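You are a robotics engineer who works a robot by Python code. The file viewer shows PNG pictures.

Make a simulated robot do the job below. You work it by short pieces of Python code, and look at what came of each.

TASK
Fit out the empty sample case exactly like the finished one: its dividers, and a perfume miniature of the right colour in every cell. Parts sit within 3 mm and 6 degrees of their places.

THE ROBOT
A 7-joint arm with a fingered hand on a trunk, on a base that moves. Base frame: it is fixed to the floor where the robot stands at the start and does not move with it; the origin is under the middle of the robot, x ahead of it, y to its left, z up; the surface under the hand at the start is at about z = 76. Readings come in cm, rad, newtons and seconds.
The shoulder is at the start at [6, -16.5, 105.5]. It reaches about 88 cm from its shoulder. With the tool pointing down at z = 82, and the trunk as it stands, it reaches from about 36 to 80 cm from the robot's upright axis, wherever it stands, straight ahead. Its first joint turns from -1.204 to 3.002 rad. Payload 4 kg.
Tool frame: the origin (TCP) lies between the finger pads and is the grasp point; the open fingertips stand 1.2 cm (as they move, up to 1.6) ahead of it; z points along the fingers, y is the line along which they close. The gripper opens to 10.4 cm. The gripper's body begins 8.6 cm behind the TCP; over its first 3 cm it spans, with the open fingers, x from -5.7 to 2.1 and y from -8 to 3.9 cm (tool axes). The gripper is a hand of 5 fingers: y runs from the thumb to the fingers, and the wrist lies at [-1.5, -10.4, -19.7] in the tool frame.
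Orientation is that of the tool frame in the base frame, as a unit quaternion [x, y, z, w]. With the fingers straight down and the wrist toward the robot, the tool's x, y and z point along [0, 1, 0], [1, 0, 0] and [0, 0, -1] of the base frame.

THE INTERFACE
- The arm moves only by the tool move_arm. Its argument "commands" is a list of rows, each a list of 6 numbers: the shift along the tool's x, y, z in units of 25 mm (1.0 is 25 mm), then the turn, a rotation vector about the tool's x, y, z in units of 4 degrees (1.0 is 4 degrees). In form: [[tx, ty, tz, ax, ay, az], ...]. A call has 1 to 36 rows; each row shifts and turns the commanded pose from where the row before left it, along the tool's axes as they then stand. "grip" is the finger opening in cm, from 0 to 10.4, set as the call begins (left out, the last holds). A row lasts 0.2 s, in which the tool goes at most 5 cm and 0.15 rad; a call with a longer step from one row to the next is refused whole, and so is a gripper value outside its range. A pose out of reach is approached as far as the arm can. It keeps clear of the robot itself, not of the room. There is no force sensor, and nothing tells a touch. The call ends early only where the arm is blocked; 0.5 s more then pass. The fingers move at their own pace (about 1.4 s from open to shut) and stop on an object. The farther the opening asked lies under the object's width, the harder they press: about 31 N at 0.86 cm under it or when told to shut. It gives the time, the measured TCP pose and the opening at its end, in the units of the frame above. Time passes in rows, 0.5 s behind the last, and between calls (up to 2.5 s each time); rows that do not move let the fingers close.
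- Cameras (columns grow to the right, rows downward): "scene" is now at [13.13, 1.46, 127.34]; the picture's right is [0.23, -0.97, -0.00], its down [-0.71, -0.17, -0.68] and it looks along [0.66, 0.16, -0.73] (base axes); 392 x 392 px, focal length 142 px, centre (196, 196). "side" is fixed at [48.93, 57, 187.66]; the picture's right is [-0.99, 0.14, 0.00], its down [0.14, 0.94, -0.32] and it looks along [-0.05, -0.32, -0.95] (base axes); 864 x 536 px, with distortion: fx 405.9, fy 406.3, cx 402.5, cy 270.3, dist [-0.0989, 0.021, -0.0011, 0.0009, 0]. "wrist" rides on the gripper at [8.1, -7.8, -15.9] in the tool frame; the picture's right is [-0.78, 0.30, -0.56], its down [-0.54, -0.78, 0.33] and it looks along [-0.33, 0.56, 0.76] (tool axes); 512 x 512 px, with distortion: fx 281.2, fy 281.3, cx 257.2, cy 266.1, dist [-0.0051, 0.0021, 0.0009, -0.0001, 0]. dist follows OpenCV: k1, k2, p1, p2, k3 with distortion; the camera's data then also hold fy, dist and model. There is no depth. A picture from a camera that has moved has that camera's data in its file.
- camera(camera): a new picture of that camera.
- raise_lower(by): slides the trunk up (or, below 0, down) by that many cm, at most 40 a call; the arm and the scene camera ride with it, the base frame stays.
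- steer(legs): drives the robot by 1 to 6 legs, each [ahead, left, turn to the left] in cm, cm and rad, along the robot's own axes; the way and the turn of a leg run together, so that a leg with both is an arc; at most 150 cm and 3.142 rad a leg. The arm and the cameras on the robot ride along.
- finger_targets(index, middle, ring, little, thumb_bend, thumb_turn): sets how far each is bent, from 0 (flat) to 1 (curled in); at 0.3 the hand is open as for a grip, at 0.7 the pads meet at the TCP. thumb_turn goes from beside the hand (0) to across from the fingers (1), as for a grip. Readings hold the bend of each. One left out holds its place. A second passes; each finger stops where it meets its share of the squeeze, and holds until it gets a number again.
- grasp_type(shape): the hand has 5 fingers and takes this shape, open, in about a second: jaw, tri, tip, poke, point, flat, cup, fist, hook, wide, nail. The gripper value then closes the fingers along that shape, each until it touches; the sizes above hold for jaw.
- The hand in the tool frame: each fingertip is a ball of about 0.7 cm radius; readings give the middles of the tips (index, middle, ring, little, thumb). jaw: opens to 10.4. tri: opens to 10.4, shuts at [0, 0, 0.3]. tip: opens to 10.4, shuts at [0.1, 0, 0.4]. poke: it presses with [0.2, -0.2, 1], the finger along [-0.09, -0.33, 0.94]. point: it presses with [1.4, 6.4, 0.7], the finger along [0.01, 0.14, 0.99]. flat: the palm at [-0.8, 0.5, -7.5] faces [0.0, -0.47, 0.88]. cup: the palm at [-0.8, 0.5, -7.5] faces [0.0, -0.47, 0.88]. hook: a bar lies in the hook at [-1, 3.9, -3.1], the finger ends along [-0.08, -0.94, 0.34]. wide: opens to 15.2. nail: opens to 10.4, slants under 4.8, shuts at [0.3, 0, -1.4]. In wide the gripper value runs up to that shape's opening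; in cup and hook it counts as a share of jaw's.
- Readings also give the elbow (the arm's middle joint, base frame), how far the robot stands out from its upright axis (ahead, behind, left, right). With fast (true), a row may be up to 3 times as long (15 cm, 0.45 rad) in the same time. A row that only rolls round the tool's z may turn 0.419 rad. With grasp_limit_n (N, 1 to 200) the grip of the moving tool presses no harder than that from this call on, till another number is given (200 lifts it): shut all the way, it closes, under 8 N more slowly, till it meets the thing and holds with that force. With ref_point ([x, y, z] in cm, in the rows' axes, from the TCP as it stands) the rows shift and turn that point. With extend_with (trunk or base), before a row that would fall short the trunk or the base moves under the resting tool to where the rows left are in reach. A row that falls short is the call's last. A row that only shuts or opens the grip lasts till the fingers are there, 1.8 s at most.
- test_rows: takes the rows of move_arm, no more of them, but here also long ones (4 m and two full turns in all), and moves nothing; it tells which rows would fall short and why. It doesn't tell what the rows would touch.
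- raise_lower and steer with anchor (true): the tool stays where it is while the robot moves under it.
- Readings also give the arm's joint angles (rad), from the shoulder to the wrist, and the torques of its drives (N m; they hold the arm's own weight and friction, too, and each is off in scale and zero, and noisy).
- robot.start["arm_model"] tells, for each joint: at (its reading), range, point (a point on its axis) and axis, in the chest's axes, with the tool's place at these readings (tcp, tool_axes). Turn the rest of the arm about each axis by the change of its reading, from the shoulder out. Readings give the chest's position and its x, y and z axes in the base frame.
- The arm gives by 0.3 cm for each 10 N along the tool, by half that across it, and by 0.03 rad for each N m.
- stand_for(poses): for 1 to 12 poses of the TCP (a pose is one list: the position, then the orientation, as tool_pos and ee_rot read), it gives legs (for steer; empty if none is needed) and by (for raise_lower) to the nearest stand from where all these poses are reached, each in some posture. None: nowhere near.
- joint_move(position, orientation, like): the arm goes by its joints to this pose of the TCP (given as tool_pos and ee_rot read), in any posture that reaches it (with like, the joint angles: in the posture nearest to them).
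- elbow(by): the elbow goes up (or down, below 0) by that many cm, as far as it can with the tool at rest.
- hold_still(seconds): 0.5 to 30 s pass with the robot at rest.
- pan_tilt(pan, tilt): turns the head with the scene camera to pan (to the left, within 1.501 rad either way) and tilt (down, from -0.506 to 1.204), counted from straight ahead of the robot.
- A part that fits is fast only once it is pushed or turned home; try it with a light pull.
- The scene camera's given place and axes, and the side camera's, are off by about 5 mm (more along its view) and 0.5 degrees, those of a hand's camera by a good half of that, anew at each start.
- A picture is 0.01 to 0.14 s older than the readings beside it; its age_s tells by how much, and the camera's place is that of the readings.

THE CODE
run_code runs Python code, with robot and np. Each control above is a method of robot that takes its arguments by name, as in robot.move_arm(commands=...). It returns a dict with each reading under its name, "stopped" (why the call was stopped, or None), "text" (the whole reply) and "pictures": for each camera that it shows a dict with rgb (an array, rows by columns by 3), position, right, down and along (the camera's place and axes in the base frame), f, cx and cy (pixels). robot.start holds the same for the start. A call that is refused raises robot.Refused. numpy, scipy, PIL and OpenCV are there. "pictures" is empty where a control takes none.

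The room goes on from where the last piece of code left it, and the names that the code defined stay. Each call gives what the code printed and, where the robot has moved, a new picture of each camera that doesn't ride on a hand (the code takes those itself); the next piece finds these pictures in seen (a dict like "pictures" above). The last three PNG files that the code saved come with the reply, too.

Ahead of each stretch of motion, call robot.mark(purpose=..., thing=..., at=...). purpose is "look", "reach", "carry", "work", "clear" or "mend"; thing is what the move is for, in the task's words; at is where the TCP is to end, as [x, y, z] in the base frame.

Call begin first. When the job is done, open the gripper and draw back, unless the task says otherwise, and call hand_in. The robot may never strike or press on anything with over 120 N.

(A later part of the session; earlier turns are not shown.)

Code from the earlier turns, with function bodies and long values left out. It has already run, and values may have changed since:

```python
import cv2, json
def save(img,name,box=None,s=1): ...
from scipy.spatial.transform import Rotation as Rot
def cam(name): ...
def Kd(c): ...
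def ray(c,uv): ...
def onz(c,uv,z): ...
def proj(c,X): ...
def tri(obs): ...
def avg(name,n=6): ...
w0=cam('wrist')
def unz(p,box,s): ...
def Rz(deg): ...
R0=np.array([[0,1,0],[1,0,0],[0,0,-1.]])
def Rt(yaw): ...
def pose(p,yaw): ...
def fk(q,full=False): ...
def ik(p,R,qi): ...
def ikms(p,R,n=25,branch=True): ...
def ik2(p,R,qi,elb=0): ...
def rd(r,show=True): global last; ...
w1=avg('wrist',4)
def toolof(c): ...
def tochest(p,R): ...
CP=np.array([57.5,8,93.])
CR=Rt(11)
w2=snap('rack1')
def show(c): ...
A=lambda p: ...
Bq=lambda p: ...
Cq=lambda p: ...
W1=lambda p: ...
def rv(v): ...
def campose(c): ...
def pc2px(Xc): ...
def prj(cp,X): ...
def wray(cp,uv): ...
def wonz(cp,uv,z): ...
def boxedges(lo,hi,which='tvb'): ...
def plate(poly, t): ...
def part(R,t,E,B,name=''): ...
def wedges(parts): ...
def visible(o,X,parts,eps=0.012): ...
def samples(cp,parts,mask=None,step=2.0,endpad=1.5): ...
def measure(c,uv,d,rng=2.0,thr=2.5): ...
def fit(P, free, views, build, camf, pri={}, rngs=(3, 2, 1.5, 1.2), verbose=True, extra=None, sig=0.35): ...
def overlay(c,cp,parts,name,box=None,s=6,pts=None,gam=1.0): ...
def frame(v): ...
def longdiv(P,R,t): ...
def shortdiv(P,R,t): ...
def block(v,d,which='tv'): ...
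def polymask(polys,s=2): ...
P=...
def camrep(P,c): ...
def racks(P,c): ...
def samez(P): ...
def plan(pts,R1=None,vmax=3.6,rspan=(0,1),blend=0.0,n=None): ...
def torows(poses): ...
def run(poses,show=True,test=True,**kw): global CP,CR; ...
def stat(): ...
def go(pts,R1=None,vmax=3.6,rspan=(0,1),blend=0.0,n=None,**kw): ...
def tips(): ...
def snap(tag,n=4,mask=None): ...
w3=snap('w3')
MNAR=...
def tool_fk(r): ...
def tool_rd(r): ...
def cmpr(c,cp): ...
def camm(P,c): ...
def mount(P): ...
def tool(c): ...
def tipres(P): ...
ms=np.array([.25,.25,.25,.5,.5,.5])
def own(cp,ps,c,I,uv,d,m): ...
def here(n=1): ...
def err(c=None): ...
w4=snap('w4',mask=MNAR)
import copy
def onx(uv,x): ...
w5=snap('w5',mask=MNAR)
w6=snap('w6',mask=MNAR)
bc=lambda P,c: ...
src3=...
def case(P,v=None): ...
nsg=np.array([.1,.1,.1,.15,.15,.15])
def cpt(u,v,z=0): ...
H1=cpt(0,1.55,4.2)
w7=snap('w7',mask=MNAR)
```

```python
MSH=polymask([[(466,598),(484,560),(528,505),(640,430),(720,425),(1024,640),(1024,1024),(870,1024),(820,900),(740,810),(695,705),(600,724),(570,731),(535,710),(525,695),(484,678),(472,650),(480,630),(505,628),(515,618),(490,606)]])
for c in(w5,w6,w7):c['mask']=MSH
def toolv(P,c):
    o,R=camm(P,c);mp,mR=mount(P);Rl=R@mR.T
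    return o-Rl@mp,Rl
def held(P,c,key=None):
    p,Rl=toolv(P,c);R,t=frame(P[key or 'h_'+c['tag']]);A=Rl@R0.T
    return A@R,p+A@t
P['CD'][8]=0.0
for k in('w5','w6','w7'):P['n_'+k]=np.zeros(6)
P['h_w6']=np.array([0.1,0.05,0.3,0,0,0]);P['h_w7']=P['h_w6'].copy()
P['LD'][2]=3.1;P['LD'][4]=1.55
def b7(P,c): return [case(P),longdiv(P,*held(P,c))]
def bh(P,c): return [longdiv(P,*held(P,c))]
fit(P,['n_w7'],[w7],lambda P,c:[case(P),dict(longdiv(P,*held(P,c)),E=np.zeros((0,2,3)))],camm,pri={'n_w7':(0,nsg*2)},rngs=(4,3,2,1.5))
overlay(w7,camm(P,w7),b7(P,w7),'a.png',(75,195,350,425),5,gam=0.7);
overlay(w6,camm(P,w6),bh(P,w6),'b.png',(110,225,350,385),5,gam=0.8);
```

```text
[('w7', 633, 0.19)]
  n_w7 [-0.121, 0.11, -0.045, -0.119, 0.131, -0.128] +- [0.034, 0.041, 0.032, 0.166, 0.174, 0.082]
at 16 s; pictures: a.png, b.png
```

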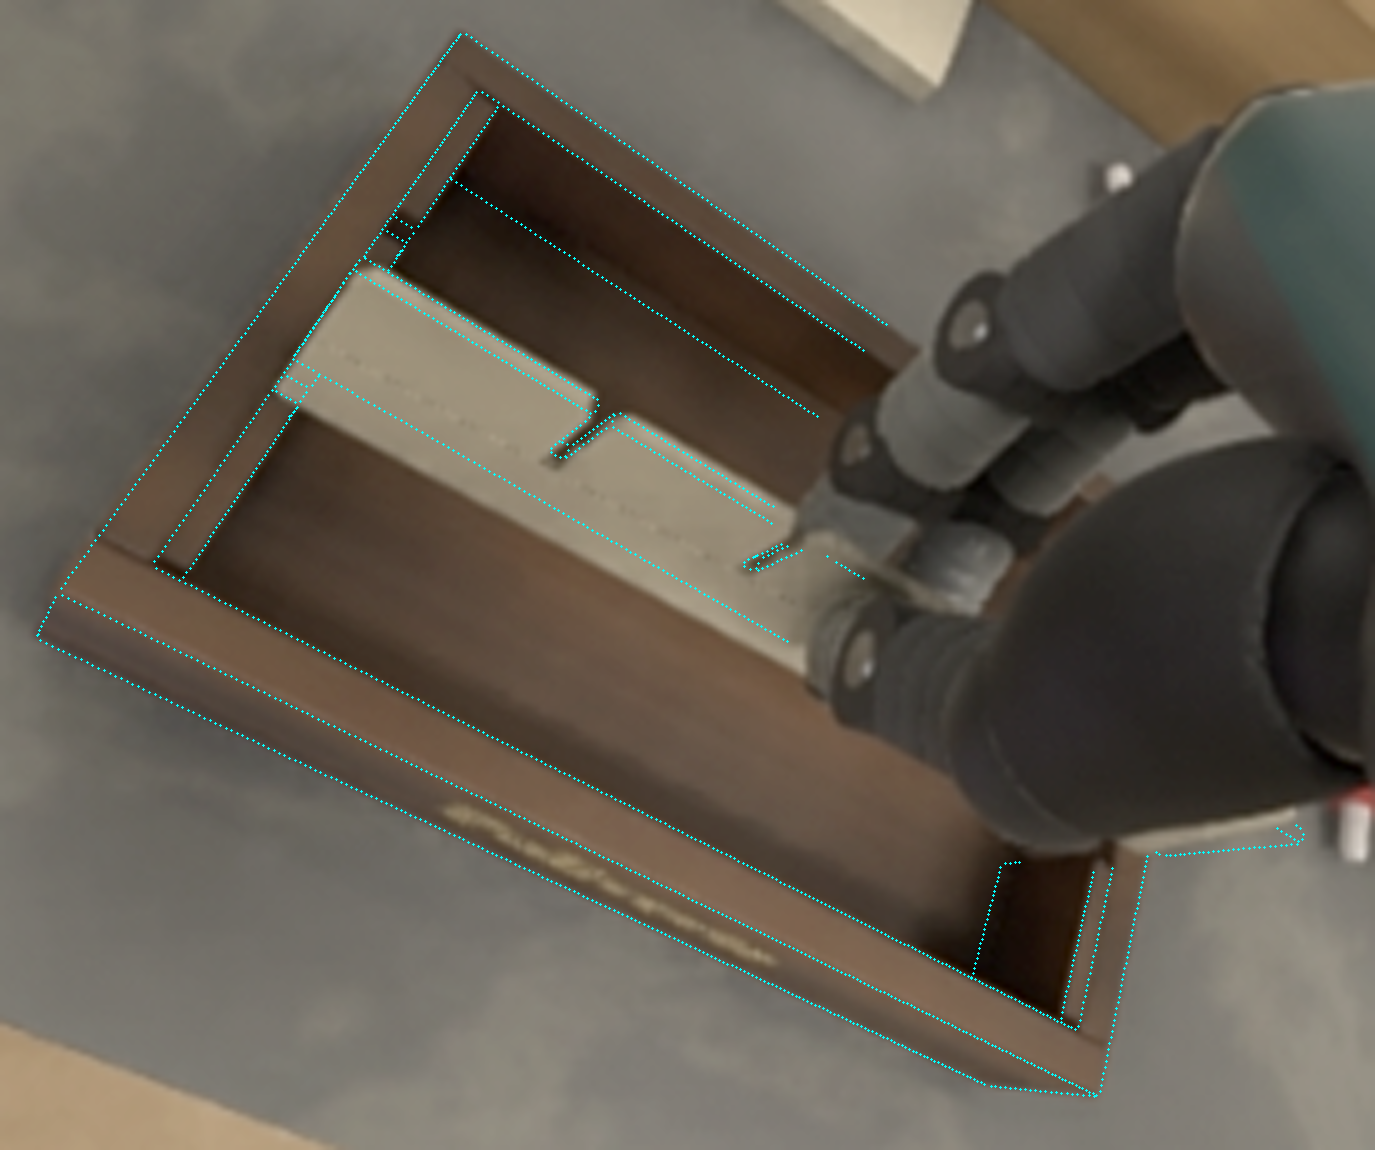

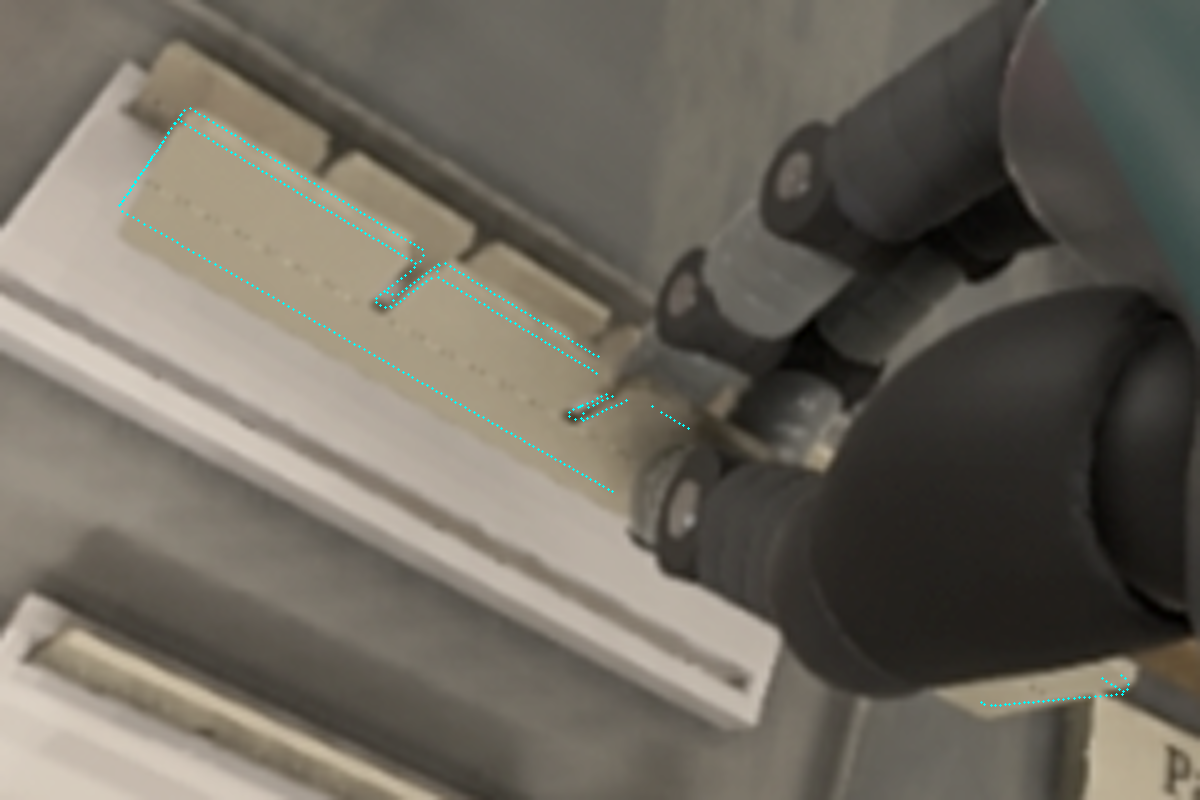

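```python
def longdiv(P,R,t):
    L,th,H,nw,nd=P['LD'];p=P['pitch'][0];ch=0.13
    ns=[(i-1.5)*p for i in range(4)];poly=[(-L/2+ch,-H),(-L/2,-H+ch),(-L/2,-ch),(-L/2+ch,0)];xs=[-L/2]
    for n in ns:poly+=[(n-nw/2-ch,0),(n-nw/2,-ch),(n-nw/2,-nd),(n+nw/2,-nd),(n+nw/2,-ch),(n+nw/2+ch,0)];xs+=[n-nw/2,n+nw/2]
    poly+=[(L/2-ch,0),(L/2,-ch),(L/2,-H+ch),(L/2-ch,-H)];xs+=[L/2]
    B=[[(-L/2,-th/2,-H),(L/2,th/2,-nd)]]+[[(xs[2*i],-th/2,-H),(xs[2*i+1],th/2,0)] for i in range(5)]
    return part(R,t,plate(poly,th),B,'L')
P['CD'][5]=2.1
P['h_w6'][4]=6;P['h_w7'][4]=8
print(frame(P['h_w7'])[0]@[0,0,-3])
MSH2=polymask([[(470,596),(484,560),(528,505),(640,430),(720,425),(1024,640),(1024,1024),(870,1024),(820,900),(740,810),(695,700),(600,717),(570,729),(535,710),(525,695),(484,678),(474,650),(480,630),(505,628),(515,618),(490,606)]])
w6['mask']=MSH2;w7['mask']=MSH2
for H in(2.9,3.2,3.5):
    Q=copy.deepcopy(P);Q['LD'][2]=H;Q['LD'][4]=H/2
    print(H);fit(Q,['h_w6','h_w7',('LD',[2,4])],[w6,w7],bh,camm,rngs=(4,3,2,1.5,1.2))
overlay(w7,camm(Q,w7),b7(Q,w7),'a.png',(120,235,345,380),6,gam=0.7);
overlay(w6,camm(Q,w6),bh(Q,w6),'b.png',(120,235,345,380),6,gam=0.8);
```

```text
[-0.42  0.   -2.97]
2.9
[('w6', 164, 0.15), ('w7', 177, 0.1)]
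  h_w6 [0.242, 0.063, 0.359, -0.704, 2.532, 2.809] +- [0.047, 0.022, 0.091, 0.207, 1.247, 0.471]
  h_w7 [0.378, -0.043, 0.104, 2.489, 3.859, -2.463] +- [0.034, 0.014, 0.074, 0.202, 1.242, 0.441]
  LD [16.044, 0.21, 3.849, 0.243, 1.92] +- [0.166, 0.101]
3.2
[('w6', 161, 0.14), ('w7', 178, 0.1)]
  h_w6 [0.167, 0.047, 0.493, -0.417, 1.78, 2.249] +- [0.05, 0.022, 0.098, 0.214, 1.215, 0.488]
  h_w7 [0.368, -0.044, 0.125, 2.442, 3.354, -2.367] +- [0.034, 0.014, 0.074, 0.197, 1.218, 0.437]
  LD [16.044, 0.21, 3.916, 0.243, 1.948] +- [0.17, 0.103]
3.5
[('w6', 165, 0.14), ('w7', 191, 0.09)]
  h_w6 [0.198, 0.02, 0.417, -0.127, 3.689, 1.462] +- [0.042, 0.019, 0.082, 0.207, 0.978, 0.463]
  h_w7 [0.309, 0.001, 0.249, 1.642, 5.395, -0.775] +- [0.027, 0.011, 0.061, 0.151, 1.001, 0.331]
  LD [16.044, 0.21, 3.644, 0.243, 2.188] +- [0.117, 0.114]
at 16 s; pictures: a.png, b.png
```

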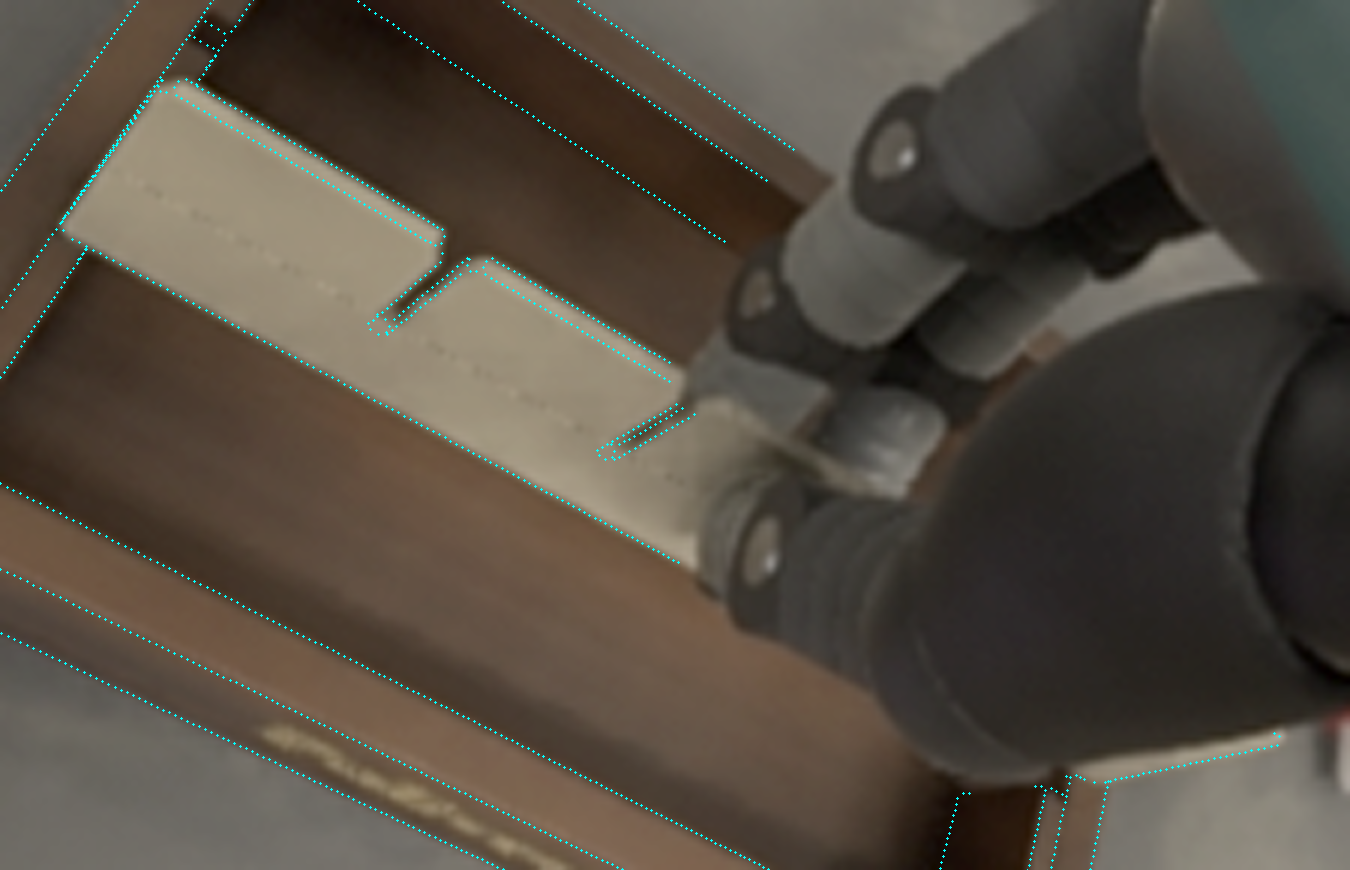

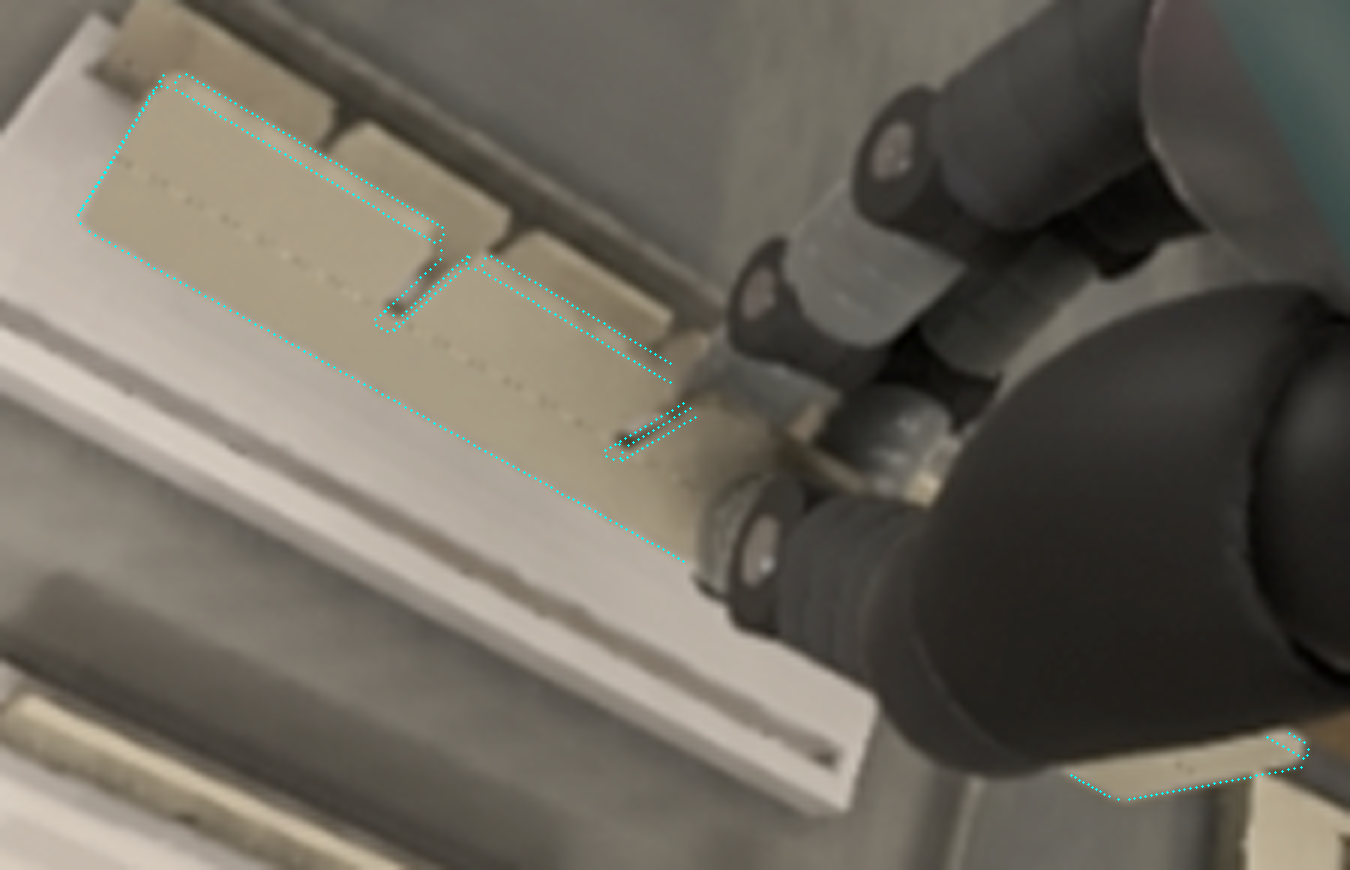

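```python
P['LD'][2]=3.6;P['LD'][4]=1.8;P['SD'][2]=3.6;P['SD'][4]=1.8
P['h_w6']=Q['h_w6'].copy();P['h_w7']=Q['h_w7'].copy();P['h_w5']=np.array([0.15,0.05,0.3,0,2,0])
P['n_w5']=P['n_w4'].copy()
P['Lb2']=np.array([63.425,14.466,79.845,10.055,2,0])
for k in('Lf','Lb'):P[k]=np.r_[P[k][:4],-2,0]
def noedge(p): return dict(p,E=np.zeros((0,2,3)))
def ball(P,c):
    t=c['tag'];ps=[]
    if t in('w0','w1','w2','w3','w6','w7'):ps.append(case(P))
    if t!='w0':
        ps+=[block(P['RL'],P['RLd']),block(P['RS'],P['RSd'])]
        ps.append(longdiv(P,*frame(P['Lb' if t in('w1','w2','w3') else 'Lb2'])))
        if t!='w7':ps+=[shortdiv(P,*frame(P[k])) for k in('S1','S2','S3','S4')]
    if t in('w1','w2','w3','w4'):ps.append(longdiv(P,*frame(P['Lf'])))
    if t in('w5','w6','w7'):ps.append(longdiv(P,*held(P,c)))
    return ps
import time
t0=time.time()
for c in(w5,w6,w7): fit(P,['n_'+c['tag']]+(['h_w5'] if c is w5 else []),[c],ball,camm,pri={'n_'+c['tag']:(0,nsg),'h_w5':([0.15,0.05,0.3,0,2,0],np.array([.2,.2,.05,1,3,.5]))},rngs=(3,2,1.5))
print(time.time()-t0)
overlay(w5,camm(P,w5),ball(P,w5),'a.png',(110,195,345,380),6,gam=0.7);
overlay(w7,camm(P,w7),ball(P,w7),'b.png',(0,0,130,100),8,gam=0.9);
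```

```text
[('w5', 864, 0.1)]
  n_w5 [-0.09, 0.098, 0.128, 0.035, 0.006, -0.142] +- [0.018, 0.018, 0.015, 0.097, 0.111, 0.043]
  h_w5 [0.233, 0.085, 0.318, -0.109, 2.622, -0.28] +- [0.024, 0.017, 0.044, 0.172, 1.379, 0.336]
[('w6', 1088, 0.12)]
  n_w6 [-0.012, 0.042, -0.128, 0.355, 0.037, 0.004] +- [0.026, 0.02, 0.015, 0.076, 0.109, 0.04]
[('w7', 944, 0.2)]
  n_w7 [-0.136, 0.025, -0.033, 0.198, 0.042, -0.132] +- [0.023, 0.022, 0.02, 0.067, 0.113, 0.042]
4.2252607345581055
at 16 s; pictures: a.png, b.png
```

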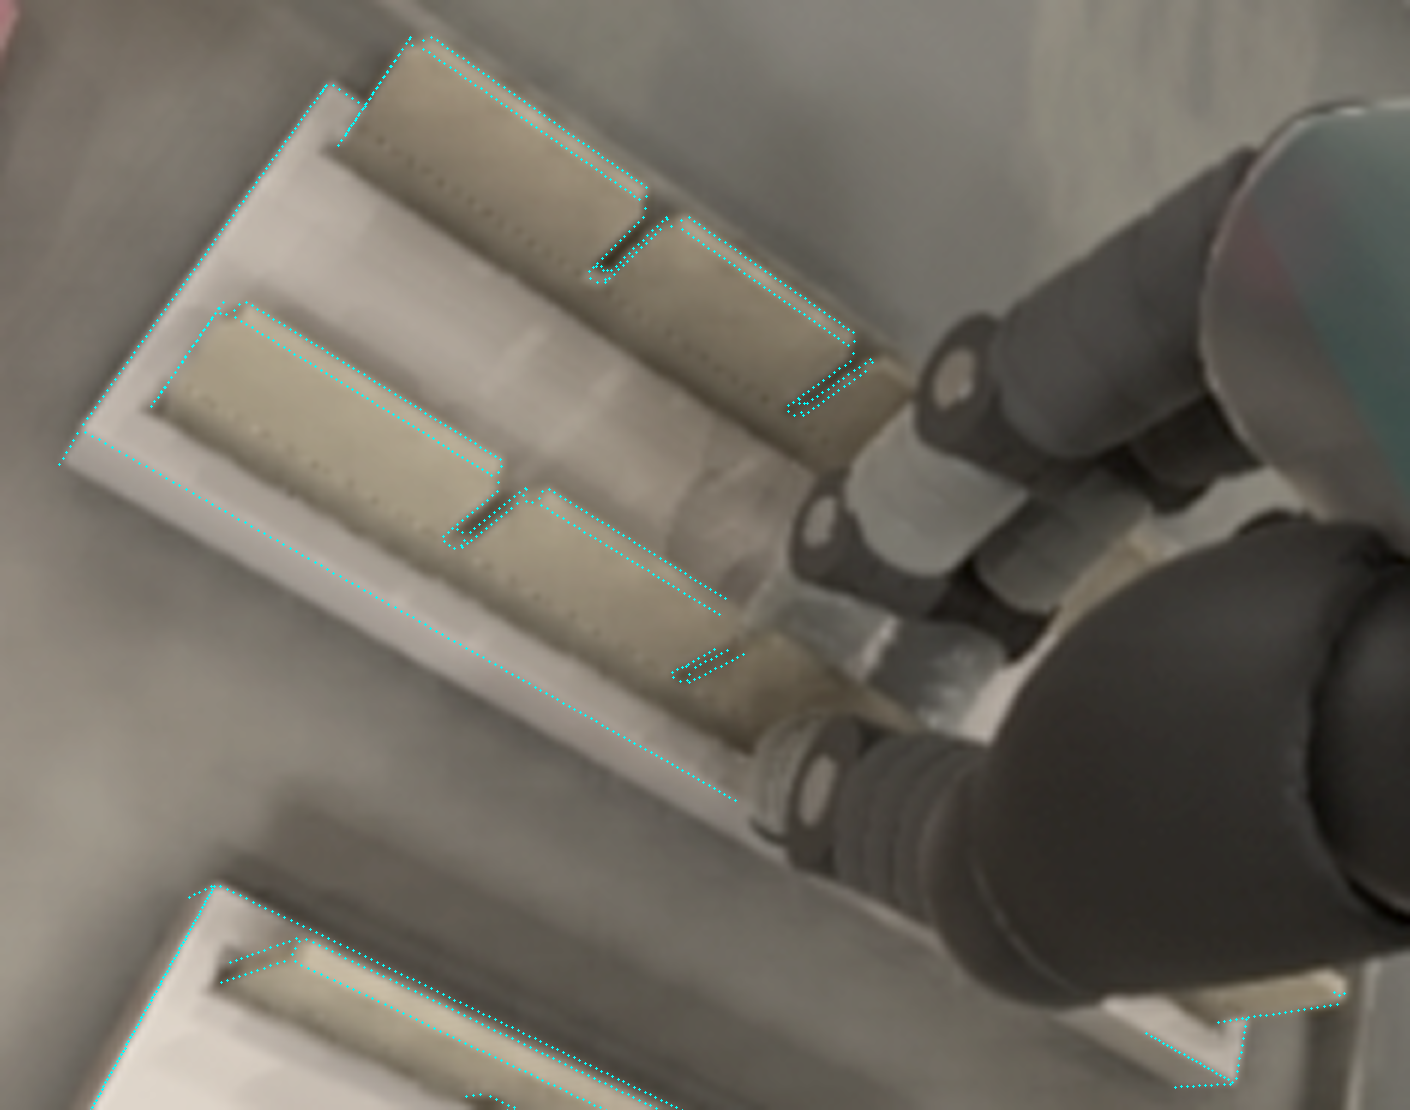

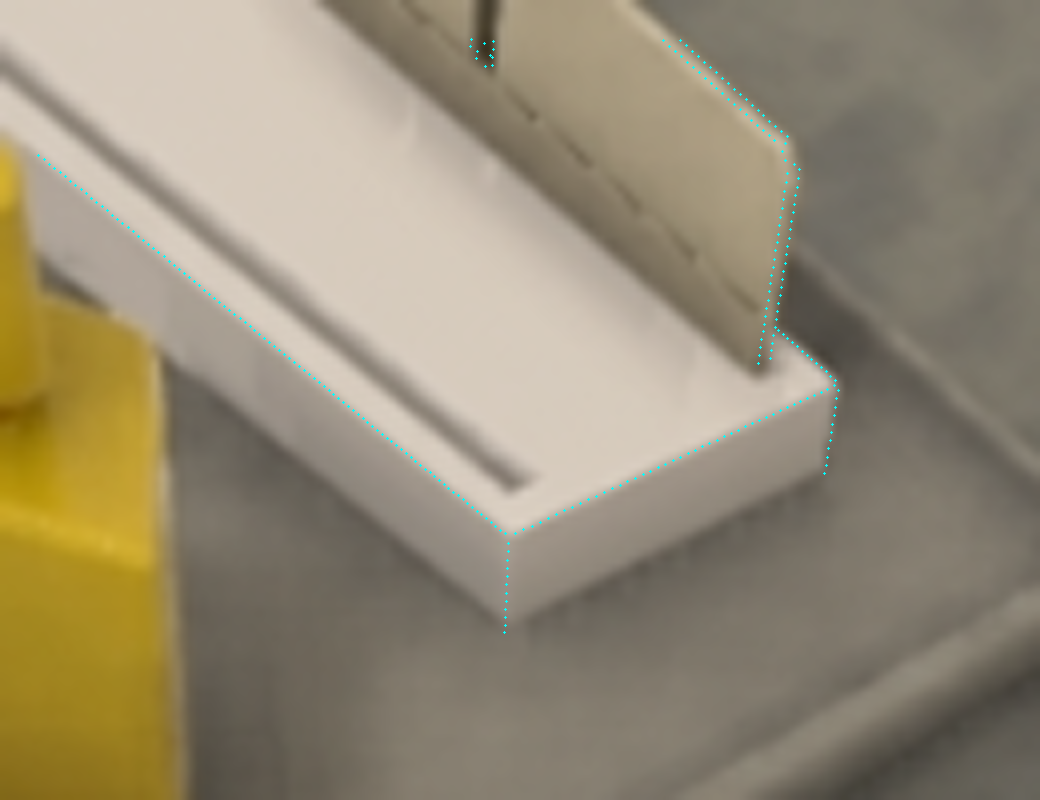

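```python
P['CD'][:]=[17.7,10.7,3.1,15.3,9.1,2.1,0.4,0.26,0];P['LD'][:]=[16.0,0.2,3.6,0.25,1.85];P['SD'][:]=[9.0,0.2,3.6,0.25,1.85];P['pitch'][:]=3.1
P['RLd'][2]=1.15;P['RSd'][2]=1.15
V=[w0,w1,w2,w3,w4,w5,w6,w7]
def pinchy(h):
    R,t=frame(h);n=R[:,1];z=-0.38
    return t[0]-(n[1]*(0-t[1])+n[2]*(z-t[2]))/n[0]
def ex(P):
    h5=P['h_w5']
    e=[np.array([P[k][2]-P['Lf'][2] for k in('Lb','Lb2','S1','S2','S3','S4')]+[P['RL'][2]-P['RS'][2]])/0.02,tipres(P)]
    p5=held(P,w5)[1]
    e.append([(p5[2]-P['Lf'][2])/0.03,(p5[1]-P['Lf'][1]-0.18*(p5[0]-P['Lf'][0]))/0.05])
    for k in('h_w6','h_w7'):e.append([(pinchy(P[k])-pinchy(h5))/0.05,(P[k][1]-h5[1])/0.08,(P[k][2]-h5[2])/0.06])
    e.append([(pinchy(h5)+0.05)/0.1])
    return np.concatenate(e)
t0=time.time()
fit(P,['mc','case',('CD',[2,5]),('Lf',[0,1,2,3,4]),('Lb',[0,1,2,3,4]),('Lb2',[0,1,2,3,4]),'S1','S2','S3','S4','RL','RS',('RLd',[0,1]),('RSd',[0,1]),'h_w5','h_w6','h_w7',('LD',[2])]+['n_'+c['tag'] for c in V],V,ball,camm,
    pri={'mc':(0,ms),**{'n_'+c['tag']:(0,nsg) for c in V}},extra=ex,rngs=(2,1.5,1.2))
print(time.time()-t0,ex(P),mount(P)[0],pinchy(P['h_w7']))
overlay(w7,camm(P,w7),b7(P,w7),'a.png',(75,195,350,425),5,gam=0.7);
```

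```text
[('w0', 515, 0.12), ('w1', 1018, 0.19), ('w2', 1304, 0.12), ('w3', 819, 0.11), ('w4', 855, 0.12), ('w5', 853, 0.13), ('w6', 1083, 0.11), ('w7', 954, 0.15)]
  mc [0.014, 0.055, -0.266, -0.249, 0.598, 0.121] +- [0.038, 0.051, 0.148, 0.163, 0.131, 0.184]
  case [53.308, -18.741, 79.195, 13.372] +- [0.094, 0.069, 0.134, 0.131]
  CD [17.7, 10.7, 3.071, 15.3, 9.1, 2.289, 0.4, 0.26, 0.0] +- [0.018, 0.028]
  Lf [59.18, 13.758, 80.017, 10.217, -2.142, 0.0] +- [0.086, 0.07, 0.133, 0.146, 1.247]
  Lb [63.108, 14.463, 80.021, 10.253, -7.636, 0.0] +- [0.089, 0.072, 0.135, 0.166, 2.434]
  Lb2 [63.283, 14.516, 80.012, 10.174, -0.985, 0.0] +- [0.089, 0.071, 0.134, 0.18, 1.381]
  S1 [43.492, 10.927, 80.015, 10.247] +- [0.085, 0.082, 0.135, 0.188]
  S2 [47.13, 11.59, 80.016, 10.296] +- [0.085, 0.073, 0.134, 0.14]
  S3 [50.753, 12.264, 80.01, 10.183] +- [0.085, 0.072, 0.134, 0.13]
  S4 [54.375, 12.911, 80.026, 10.175] +- [0.085, 0.07, 0.135, 0.136]
  RL [61.192, 14.124, 77.513, 10.33] +- [0.088, 0.07, 0.133, 0.137]
  RS [48.932, 11.881, 77.503, 10.298] +- [0.085, 0.07, 0.134, 0.13]
  RLd [17.054, 5.472, 1.15] +- [0.02, 0.023]
  RSd [10.068, 12.532, 1.15] +- [0.013, 0.017]
  h_w5 [0.101, 0.184, 0.552, 0.092, 2.956, -0.645] +- [0.066, 0.068, 0.129, 0.254, 1.614, 0.495]
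  h_w6 [0.14, 0.186, 0.549, -0.535, 4.126, 2.586] +- [0.066, 0.068, 0.132, 0.194, 0.688, 0.37]
  h_w7 [0.15, 0.131, 0.559, 1.815, 5.322, -0.841] +- [0.065, 0.068, 0.132, 0.188, 0.689, 0.325]
  LD [16.0, 0.2, 3.658, 0.25, 1.85] +- [0.081]
  n_w0 [0.044, -0.013, 0.094, -0.018, -0.062, -0.001] +- [0.076, 0.069, 0.062, 0.127, 0.129, 0.111]
  n_w1 [0.062, 0.002, 0.104, -0.149, -0.032, -0.035] +- [0.061, 0.059, 0.045, 0.102, 0.121, 0.069]
  n_w2 [0.035, -0.065, -0.037, 0.038, -0.033, 0.131] +- [0.049, 0.042, 0.041, 0.085, 0.118, 0.064]
  n_w3 [0.025, -0.061, -0.078, 0.011, -0.004, 0.06] +- [0.049, 0.043, 0.041, 0.096, 0.12, 0.068]
  n_w4 [-0.066, 0.035, 0.037, 0.012, -0.006, -0.055] +- [0.048, 0.044, 0.04, 0.111, 0.123, 0.074]
  n_w5 [-0.069, 0.041, 0.053, 0.012, -0.001, -0.065] +- [0.047, 0.043, 0.041, 0.112, 0.12, 0.074]
  n_w6 [0.018, 0.07, -0.189, 0.035, 0.054, 0.039] +- [0.049, 0.043, 0.041, 0.094, 0.119, 0.068]
  n_w7 [-0.049, -0.01, 0.016, 0.016, 0.03, -0.12] +- [0.063, 0.048, 0.044, 0.102, 0.124, 0.079]
94.16736364364624 [ 0.19 -0.23 -0.08 -0.05 -0.34  0.47  0.48  0.04  0.25 -0.6  -0.7   0.62  0.08  0.05  0.39  0.35  0.03 -0.06  0.27 -0.65  0.11  1.03] [  8.13  -8.01 -16.12] 0.06671525399451615
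at 16 s; pictures: a.png
```

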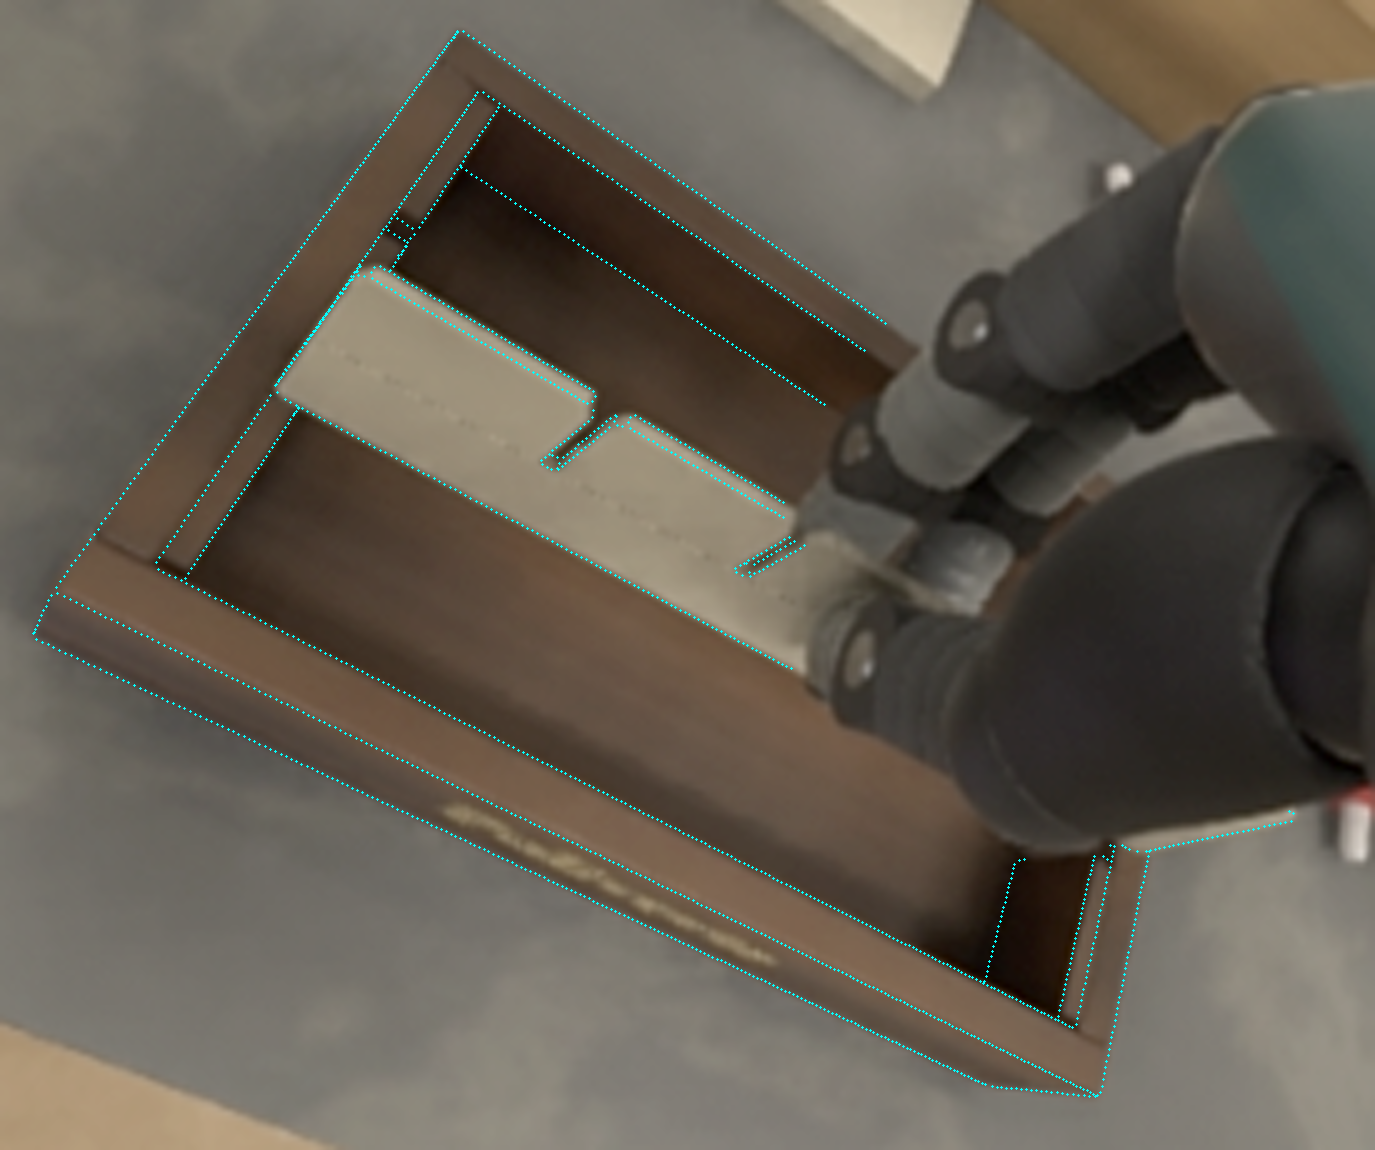

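```python
def incase(R,t):
    Rc,tc=frame(P['case']);return Rc.T@R,Rc.T@(t-tc)
def report(R,t,L,H):
    Rr,tr=incase(R,t)
    print('bottom ends in case frame',tr+Rr@[L/2,0,-H],tr+Rr@[-L/2,0,-H],'top mid',tr,'rot',np.degrees(Rot.from_matrix(Rr).as_rotvec()))
def target(R,t,Rd,td,c):
    """new commanded pose that takes the held part from (R,t) to (Rd,td)"""
    p,Rl=toolv(P,c);A=Rd@R.T
    pn=td+A@(p-t)
    return CP+(pn-p),A@CR
R,t=held(P,w7);report(R,t,16,3.62)
Rc,tc=frame(P['case'])
pn,Rn=target(R,t,Rc,cpt(0,1.55,3.62+0.3),w7)
print(pn-CP,np.degrees(Rot.from_matrix(Rn@CR.T).as_rotvec()),toolv(P,w7)[0]-CP)
go([pn],Rn,vmax=1.0,n=3)
w8=snap('w8',mask=MSH2)
def locate(c,h0,build,hsig=(.08,.08,.06,2,3,2),rngs=(3,2,1.5,1.2)):
    t=c['tag'];P['n_'+t]=np.zeros(6);P['h_'+t]=np.array(h0,float).copy()
    fit(P,['n_'+t],[c],lambda P,c:build(P,c)[:-1]+[noedge(build(P,c)[-1])],camm,pri={'n_'+t:(0,nsg)},rngs=(4,3,2),verbose=False)
    fit(P,['n_'+t,'h_'+t],[c],build,camm,pri={'n_'+t:(0,nsg),'h_'+t:(np.array(h0),np.array(hsig))},rngs=rngs)
locate(w8,P['h_w7'],b7);report(*held(P,w8),16,3.62)
overlay(w8,camm(P,w8),b7(P,w8),'a.png',(75,195,350,425),5,gam=0.7);
```

```text
bottom ends in case frame [8.07 2.02 1.03] [-7.92  1.54  0.83] top mid [0.04 1.46 4.54] rot [ 5.03 -0.65  1.76]
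[-0.03 -0.05 -0.63] [ 0.53 -5.04 -1.76] [-0.11 -0.09  0.1 ]
t 16.4 cmd [ 51.84 -19.17  82.45] dev [-0.02  0.06 -0.15] drot [-0.21  0.11  0.05] open 0.0 stop None q [0.981, 1.874, -1.25, 2.278, 0.935, -0.731, 0.925] chest z 105.42
[('w8', 876, 0.15)]
  n_w8 [-0.018, -0.18, -0.04, -0.066, -0.062, 0.242] +- [0.02, 0.026, 0.022, 0.107, 0.109, 0.063]
  h_w8 [0.144, 0.131, 0.567, 1.904, 5.219, -0.787] +- [0.019, 0.01, 0.039, 0.141, 0.195, 0.323]
bottom ends in case frame [7.98 1.57 0.21] [-8.02  1.54  0.23] top mid [-0.02  1.55  3.84] rot [0.07 0.08 0.1 ]
at 16 s; pictures: scene, side, a.png
```

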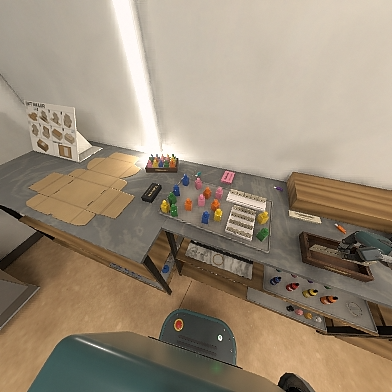

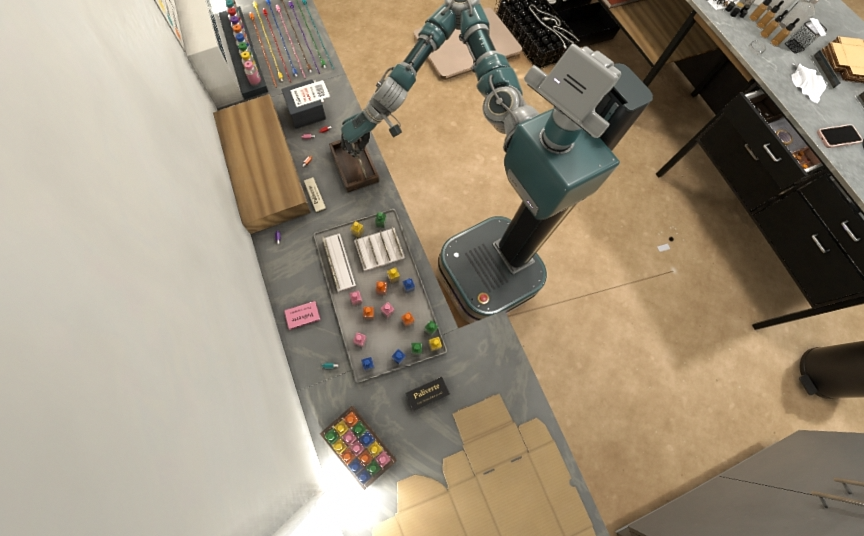

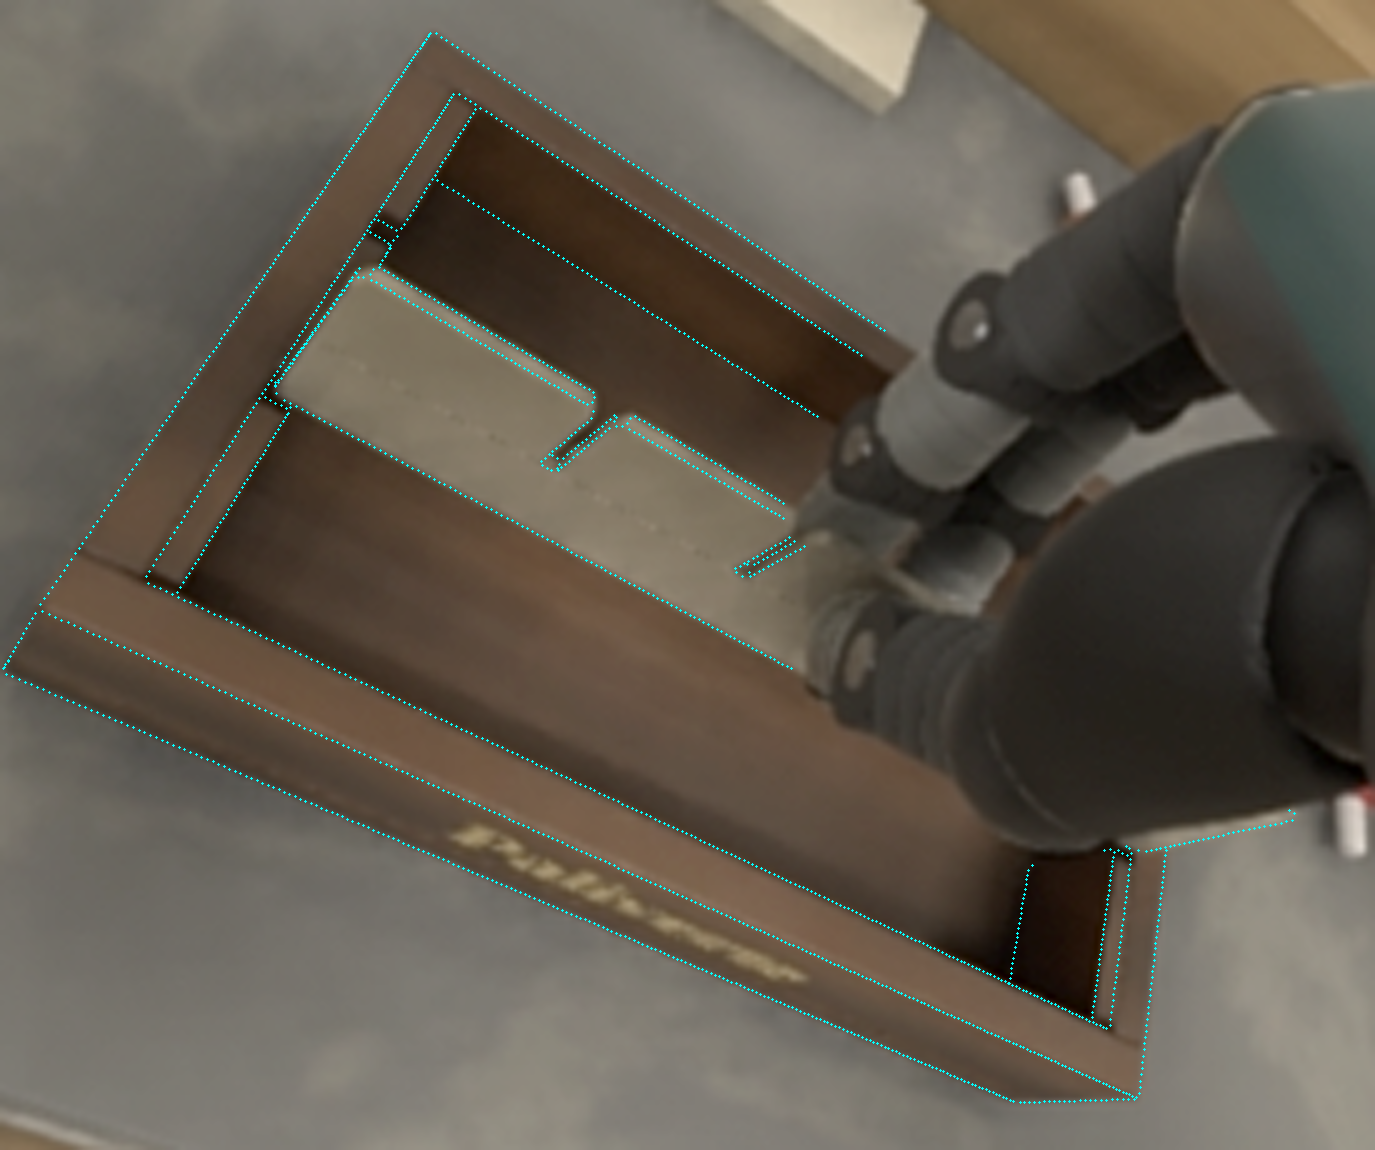

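```python
go([CP+[0,0,-1.1]],vmax=0.5)
w9=snap('w9',mask=MSH2)
locate(w9,P['h_w8'],b7);report(*held(P,w9),16,3.62)
overlay(w9,camm(P,w9),b7(P,w9),'a.png',(65,190,350,430),5,gam=0.7);
```

```text
t 17.6 cmd [ 51.84 -19.17  81.35] dev [ 0.05 -0.03 -0.03] drot [-0.21  0.11  0.05] open 0.0 stop None q [0.972, 1.862, -1.276, 2.269, 0.892, -0.714, 0.951] chest z 105.42
[('w9', 884, 0.16)]
  n_w9 [-0.143, -0.117, -0.019, 0.024, -0.109, 0.214] +- [0.018, 0.024, 0.021, 0.103, 0.107, 0.061]
  h_w9 [0.304, 0.204, 0.6, 4.325, 9.016, 2.171] +- [0.023, 0.015, 0.043, 0.224, 0.215, 0.481]
bottom ends in case frame [ 7.74  1.89 -1.23] [-8.22  1.2  -0.3 ] top mid [-0.02  1.3   2.84] rot [3.85 3.42 2.35]
at 18 s; pictures: scene, side, a.png
```

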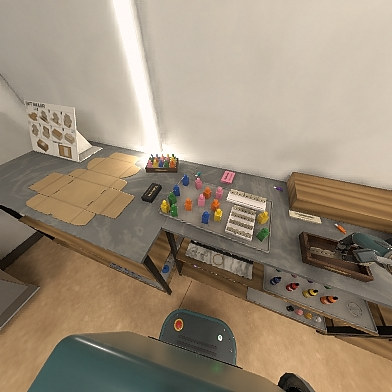

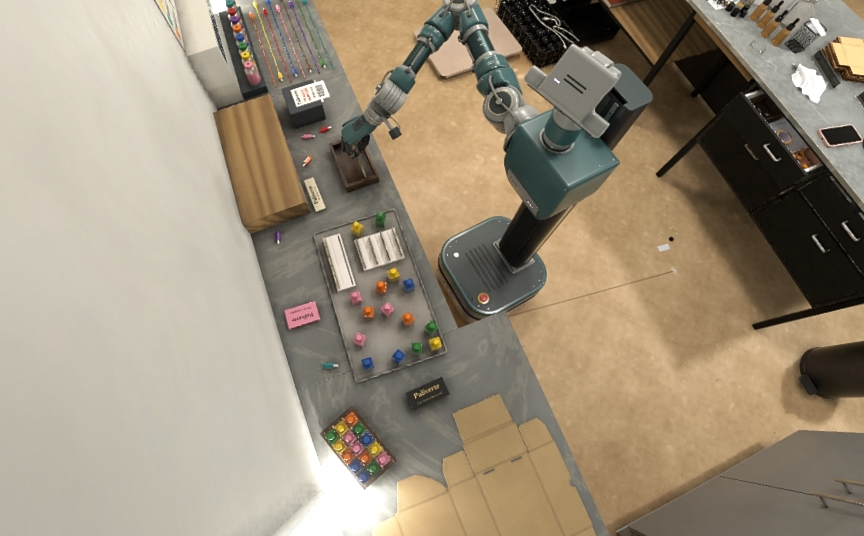

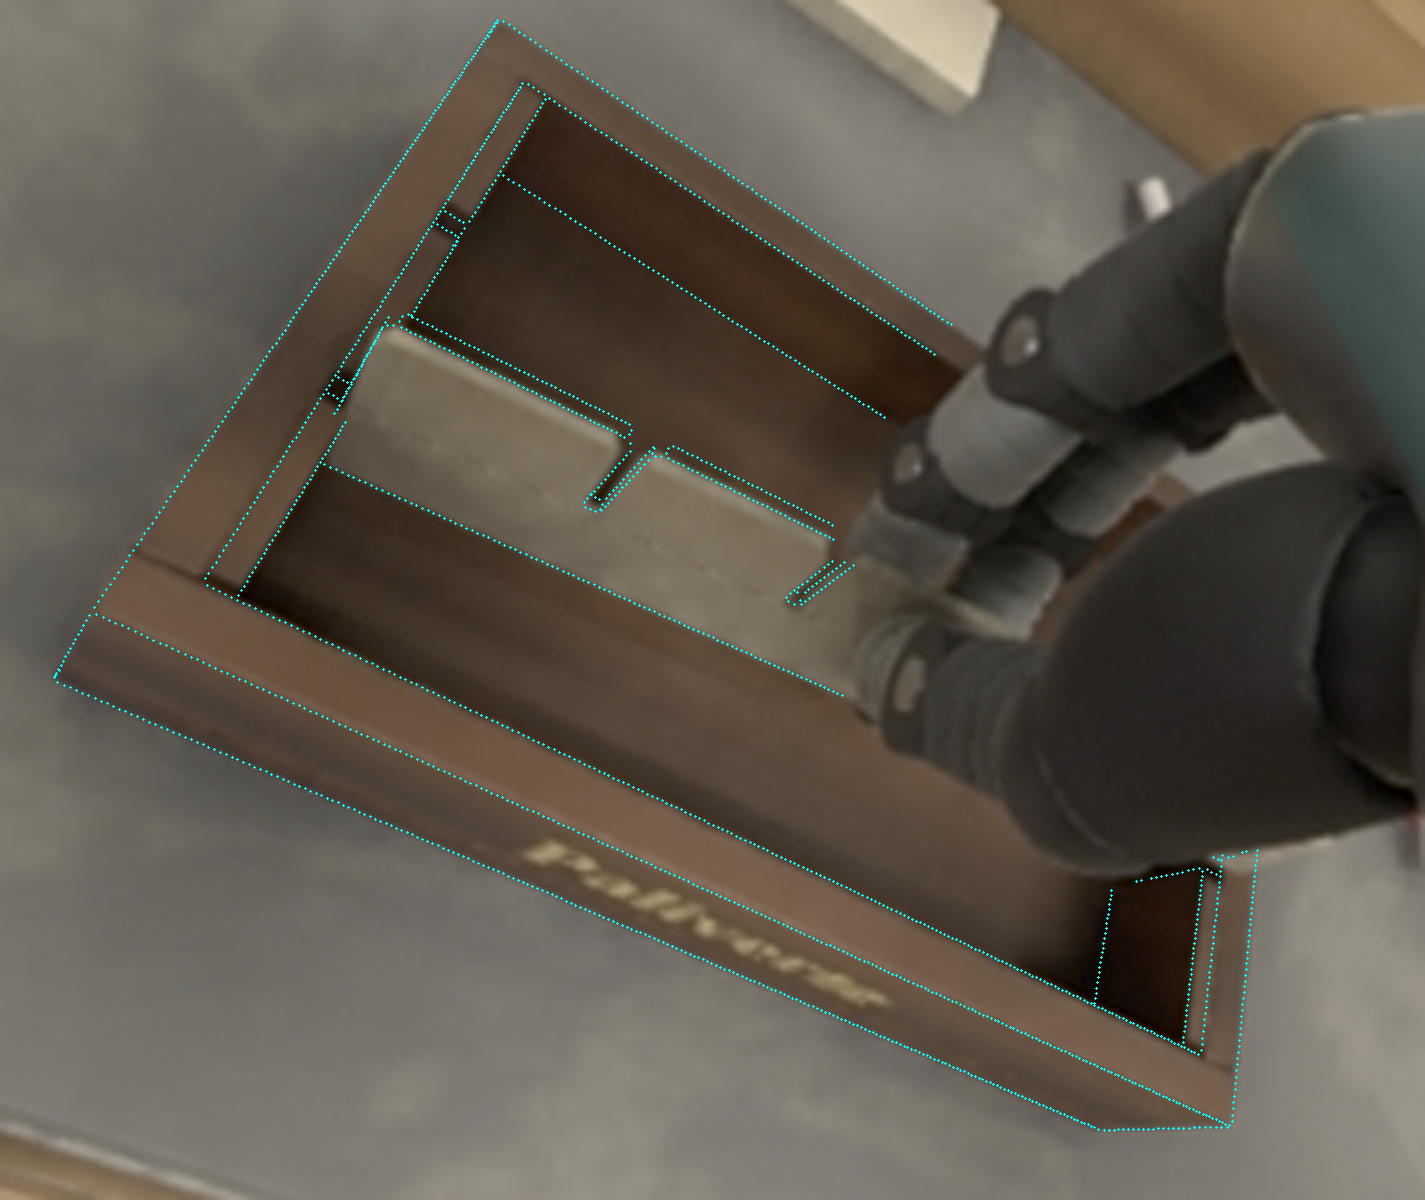

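```python
P['h_w9']=np.array([0.14,0.2,0.57,1.5,5.2,6.0])
fit(P,['n_w9','h_w9'],[w9],b7,camm,pri={'n_w9':(0,nsg),'h_w9':(P['h_w9'].copy(),np.array([.08,.15,.08,2,3,3]))},rngs=(4,3,2,1.5,1.2))
report(*held(P,w9),16,3.62)
overlay(w9,camm(P,w9),b7(P,w9),'a.png',(110,235,350,385),6,gam=0.7);
g=lambda c,e=0.6:(255*(c['rgb']/255.)**e).astype(np.uint8)
def crop(c,box,s,e=0.6): return cv2.resize(g(c,e)[box[1]:box[3],box[0]:box[2]],None,fx=s,fy=s,interpolation=cv2.INTER_CUBIC)
save(np.vstack([crop(c,(285,345,350,385),14) for c in(w8,w9)]),'b.png')
save(np.hstack([crop(c,(115,225,165,290),14) for c in(w8,w9)]),'c.png')
```

```text
[('w9', 881, 0.15)]
  n_w9 [-0.143, -0.117, -0.019, 0.026, -0.11, 0.214] +- [0.018, 0.024, 0.021, 0.103, 0.107, 0.061]
  h_w9 [0.158, 0.249, 0.549, 3.456, 6.267, 4.457] +- [0.028, 0.022, 0.056, 0.377, 0.2, 0.775]
bottom ends in case frame [ 7.64  1.71 -1.6 ] [-8.28  1.3  -0.06] top mid [0.03 1.44 2.77] rot [1.08 5.56 1.41]
at 18 s; pictures: a.png, b.png, c.png
```

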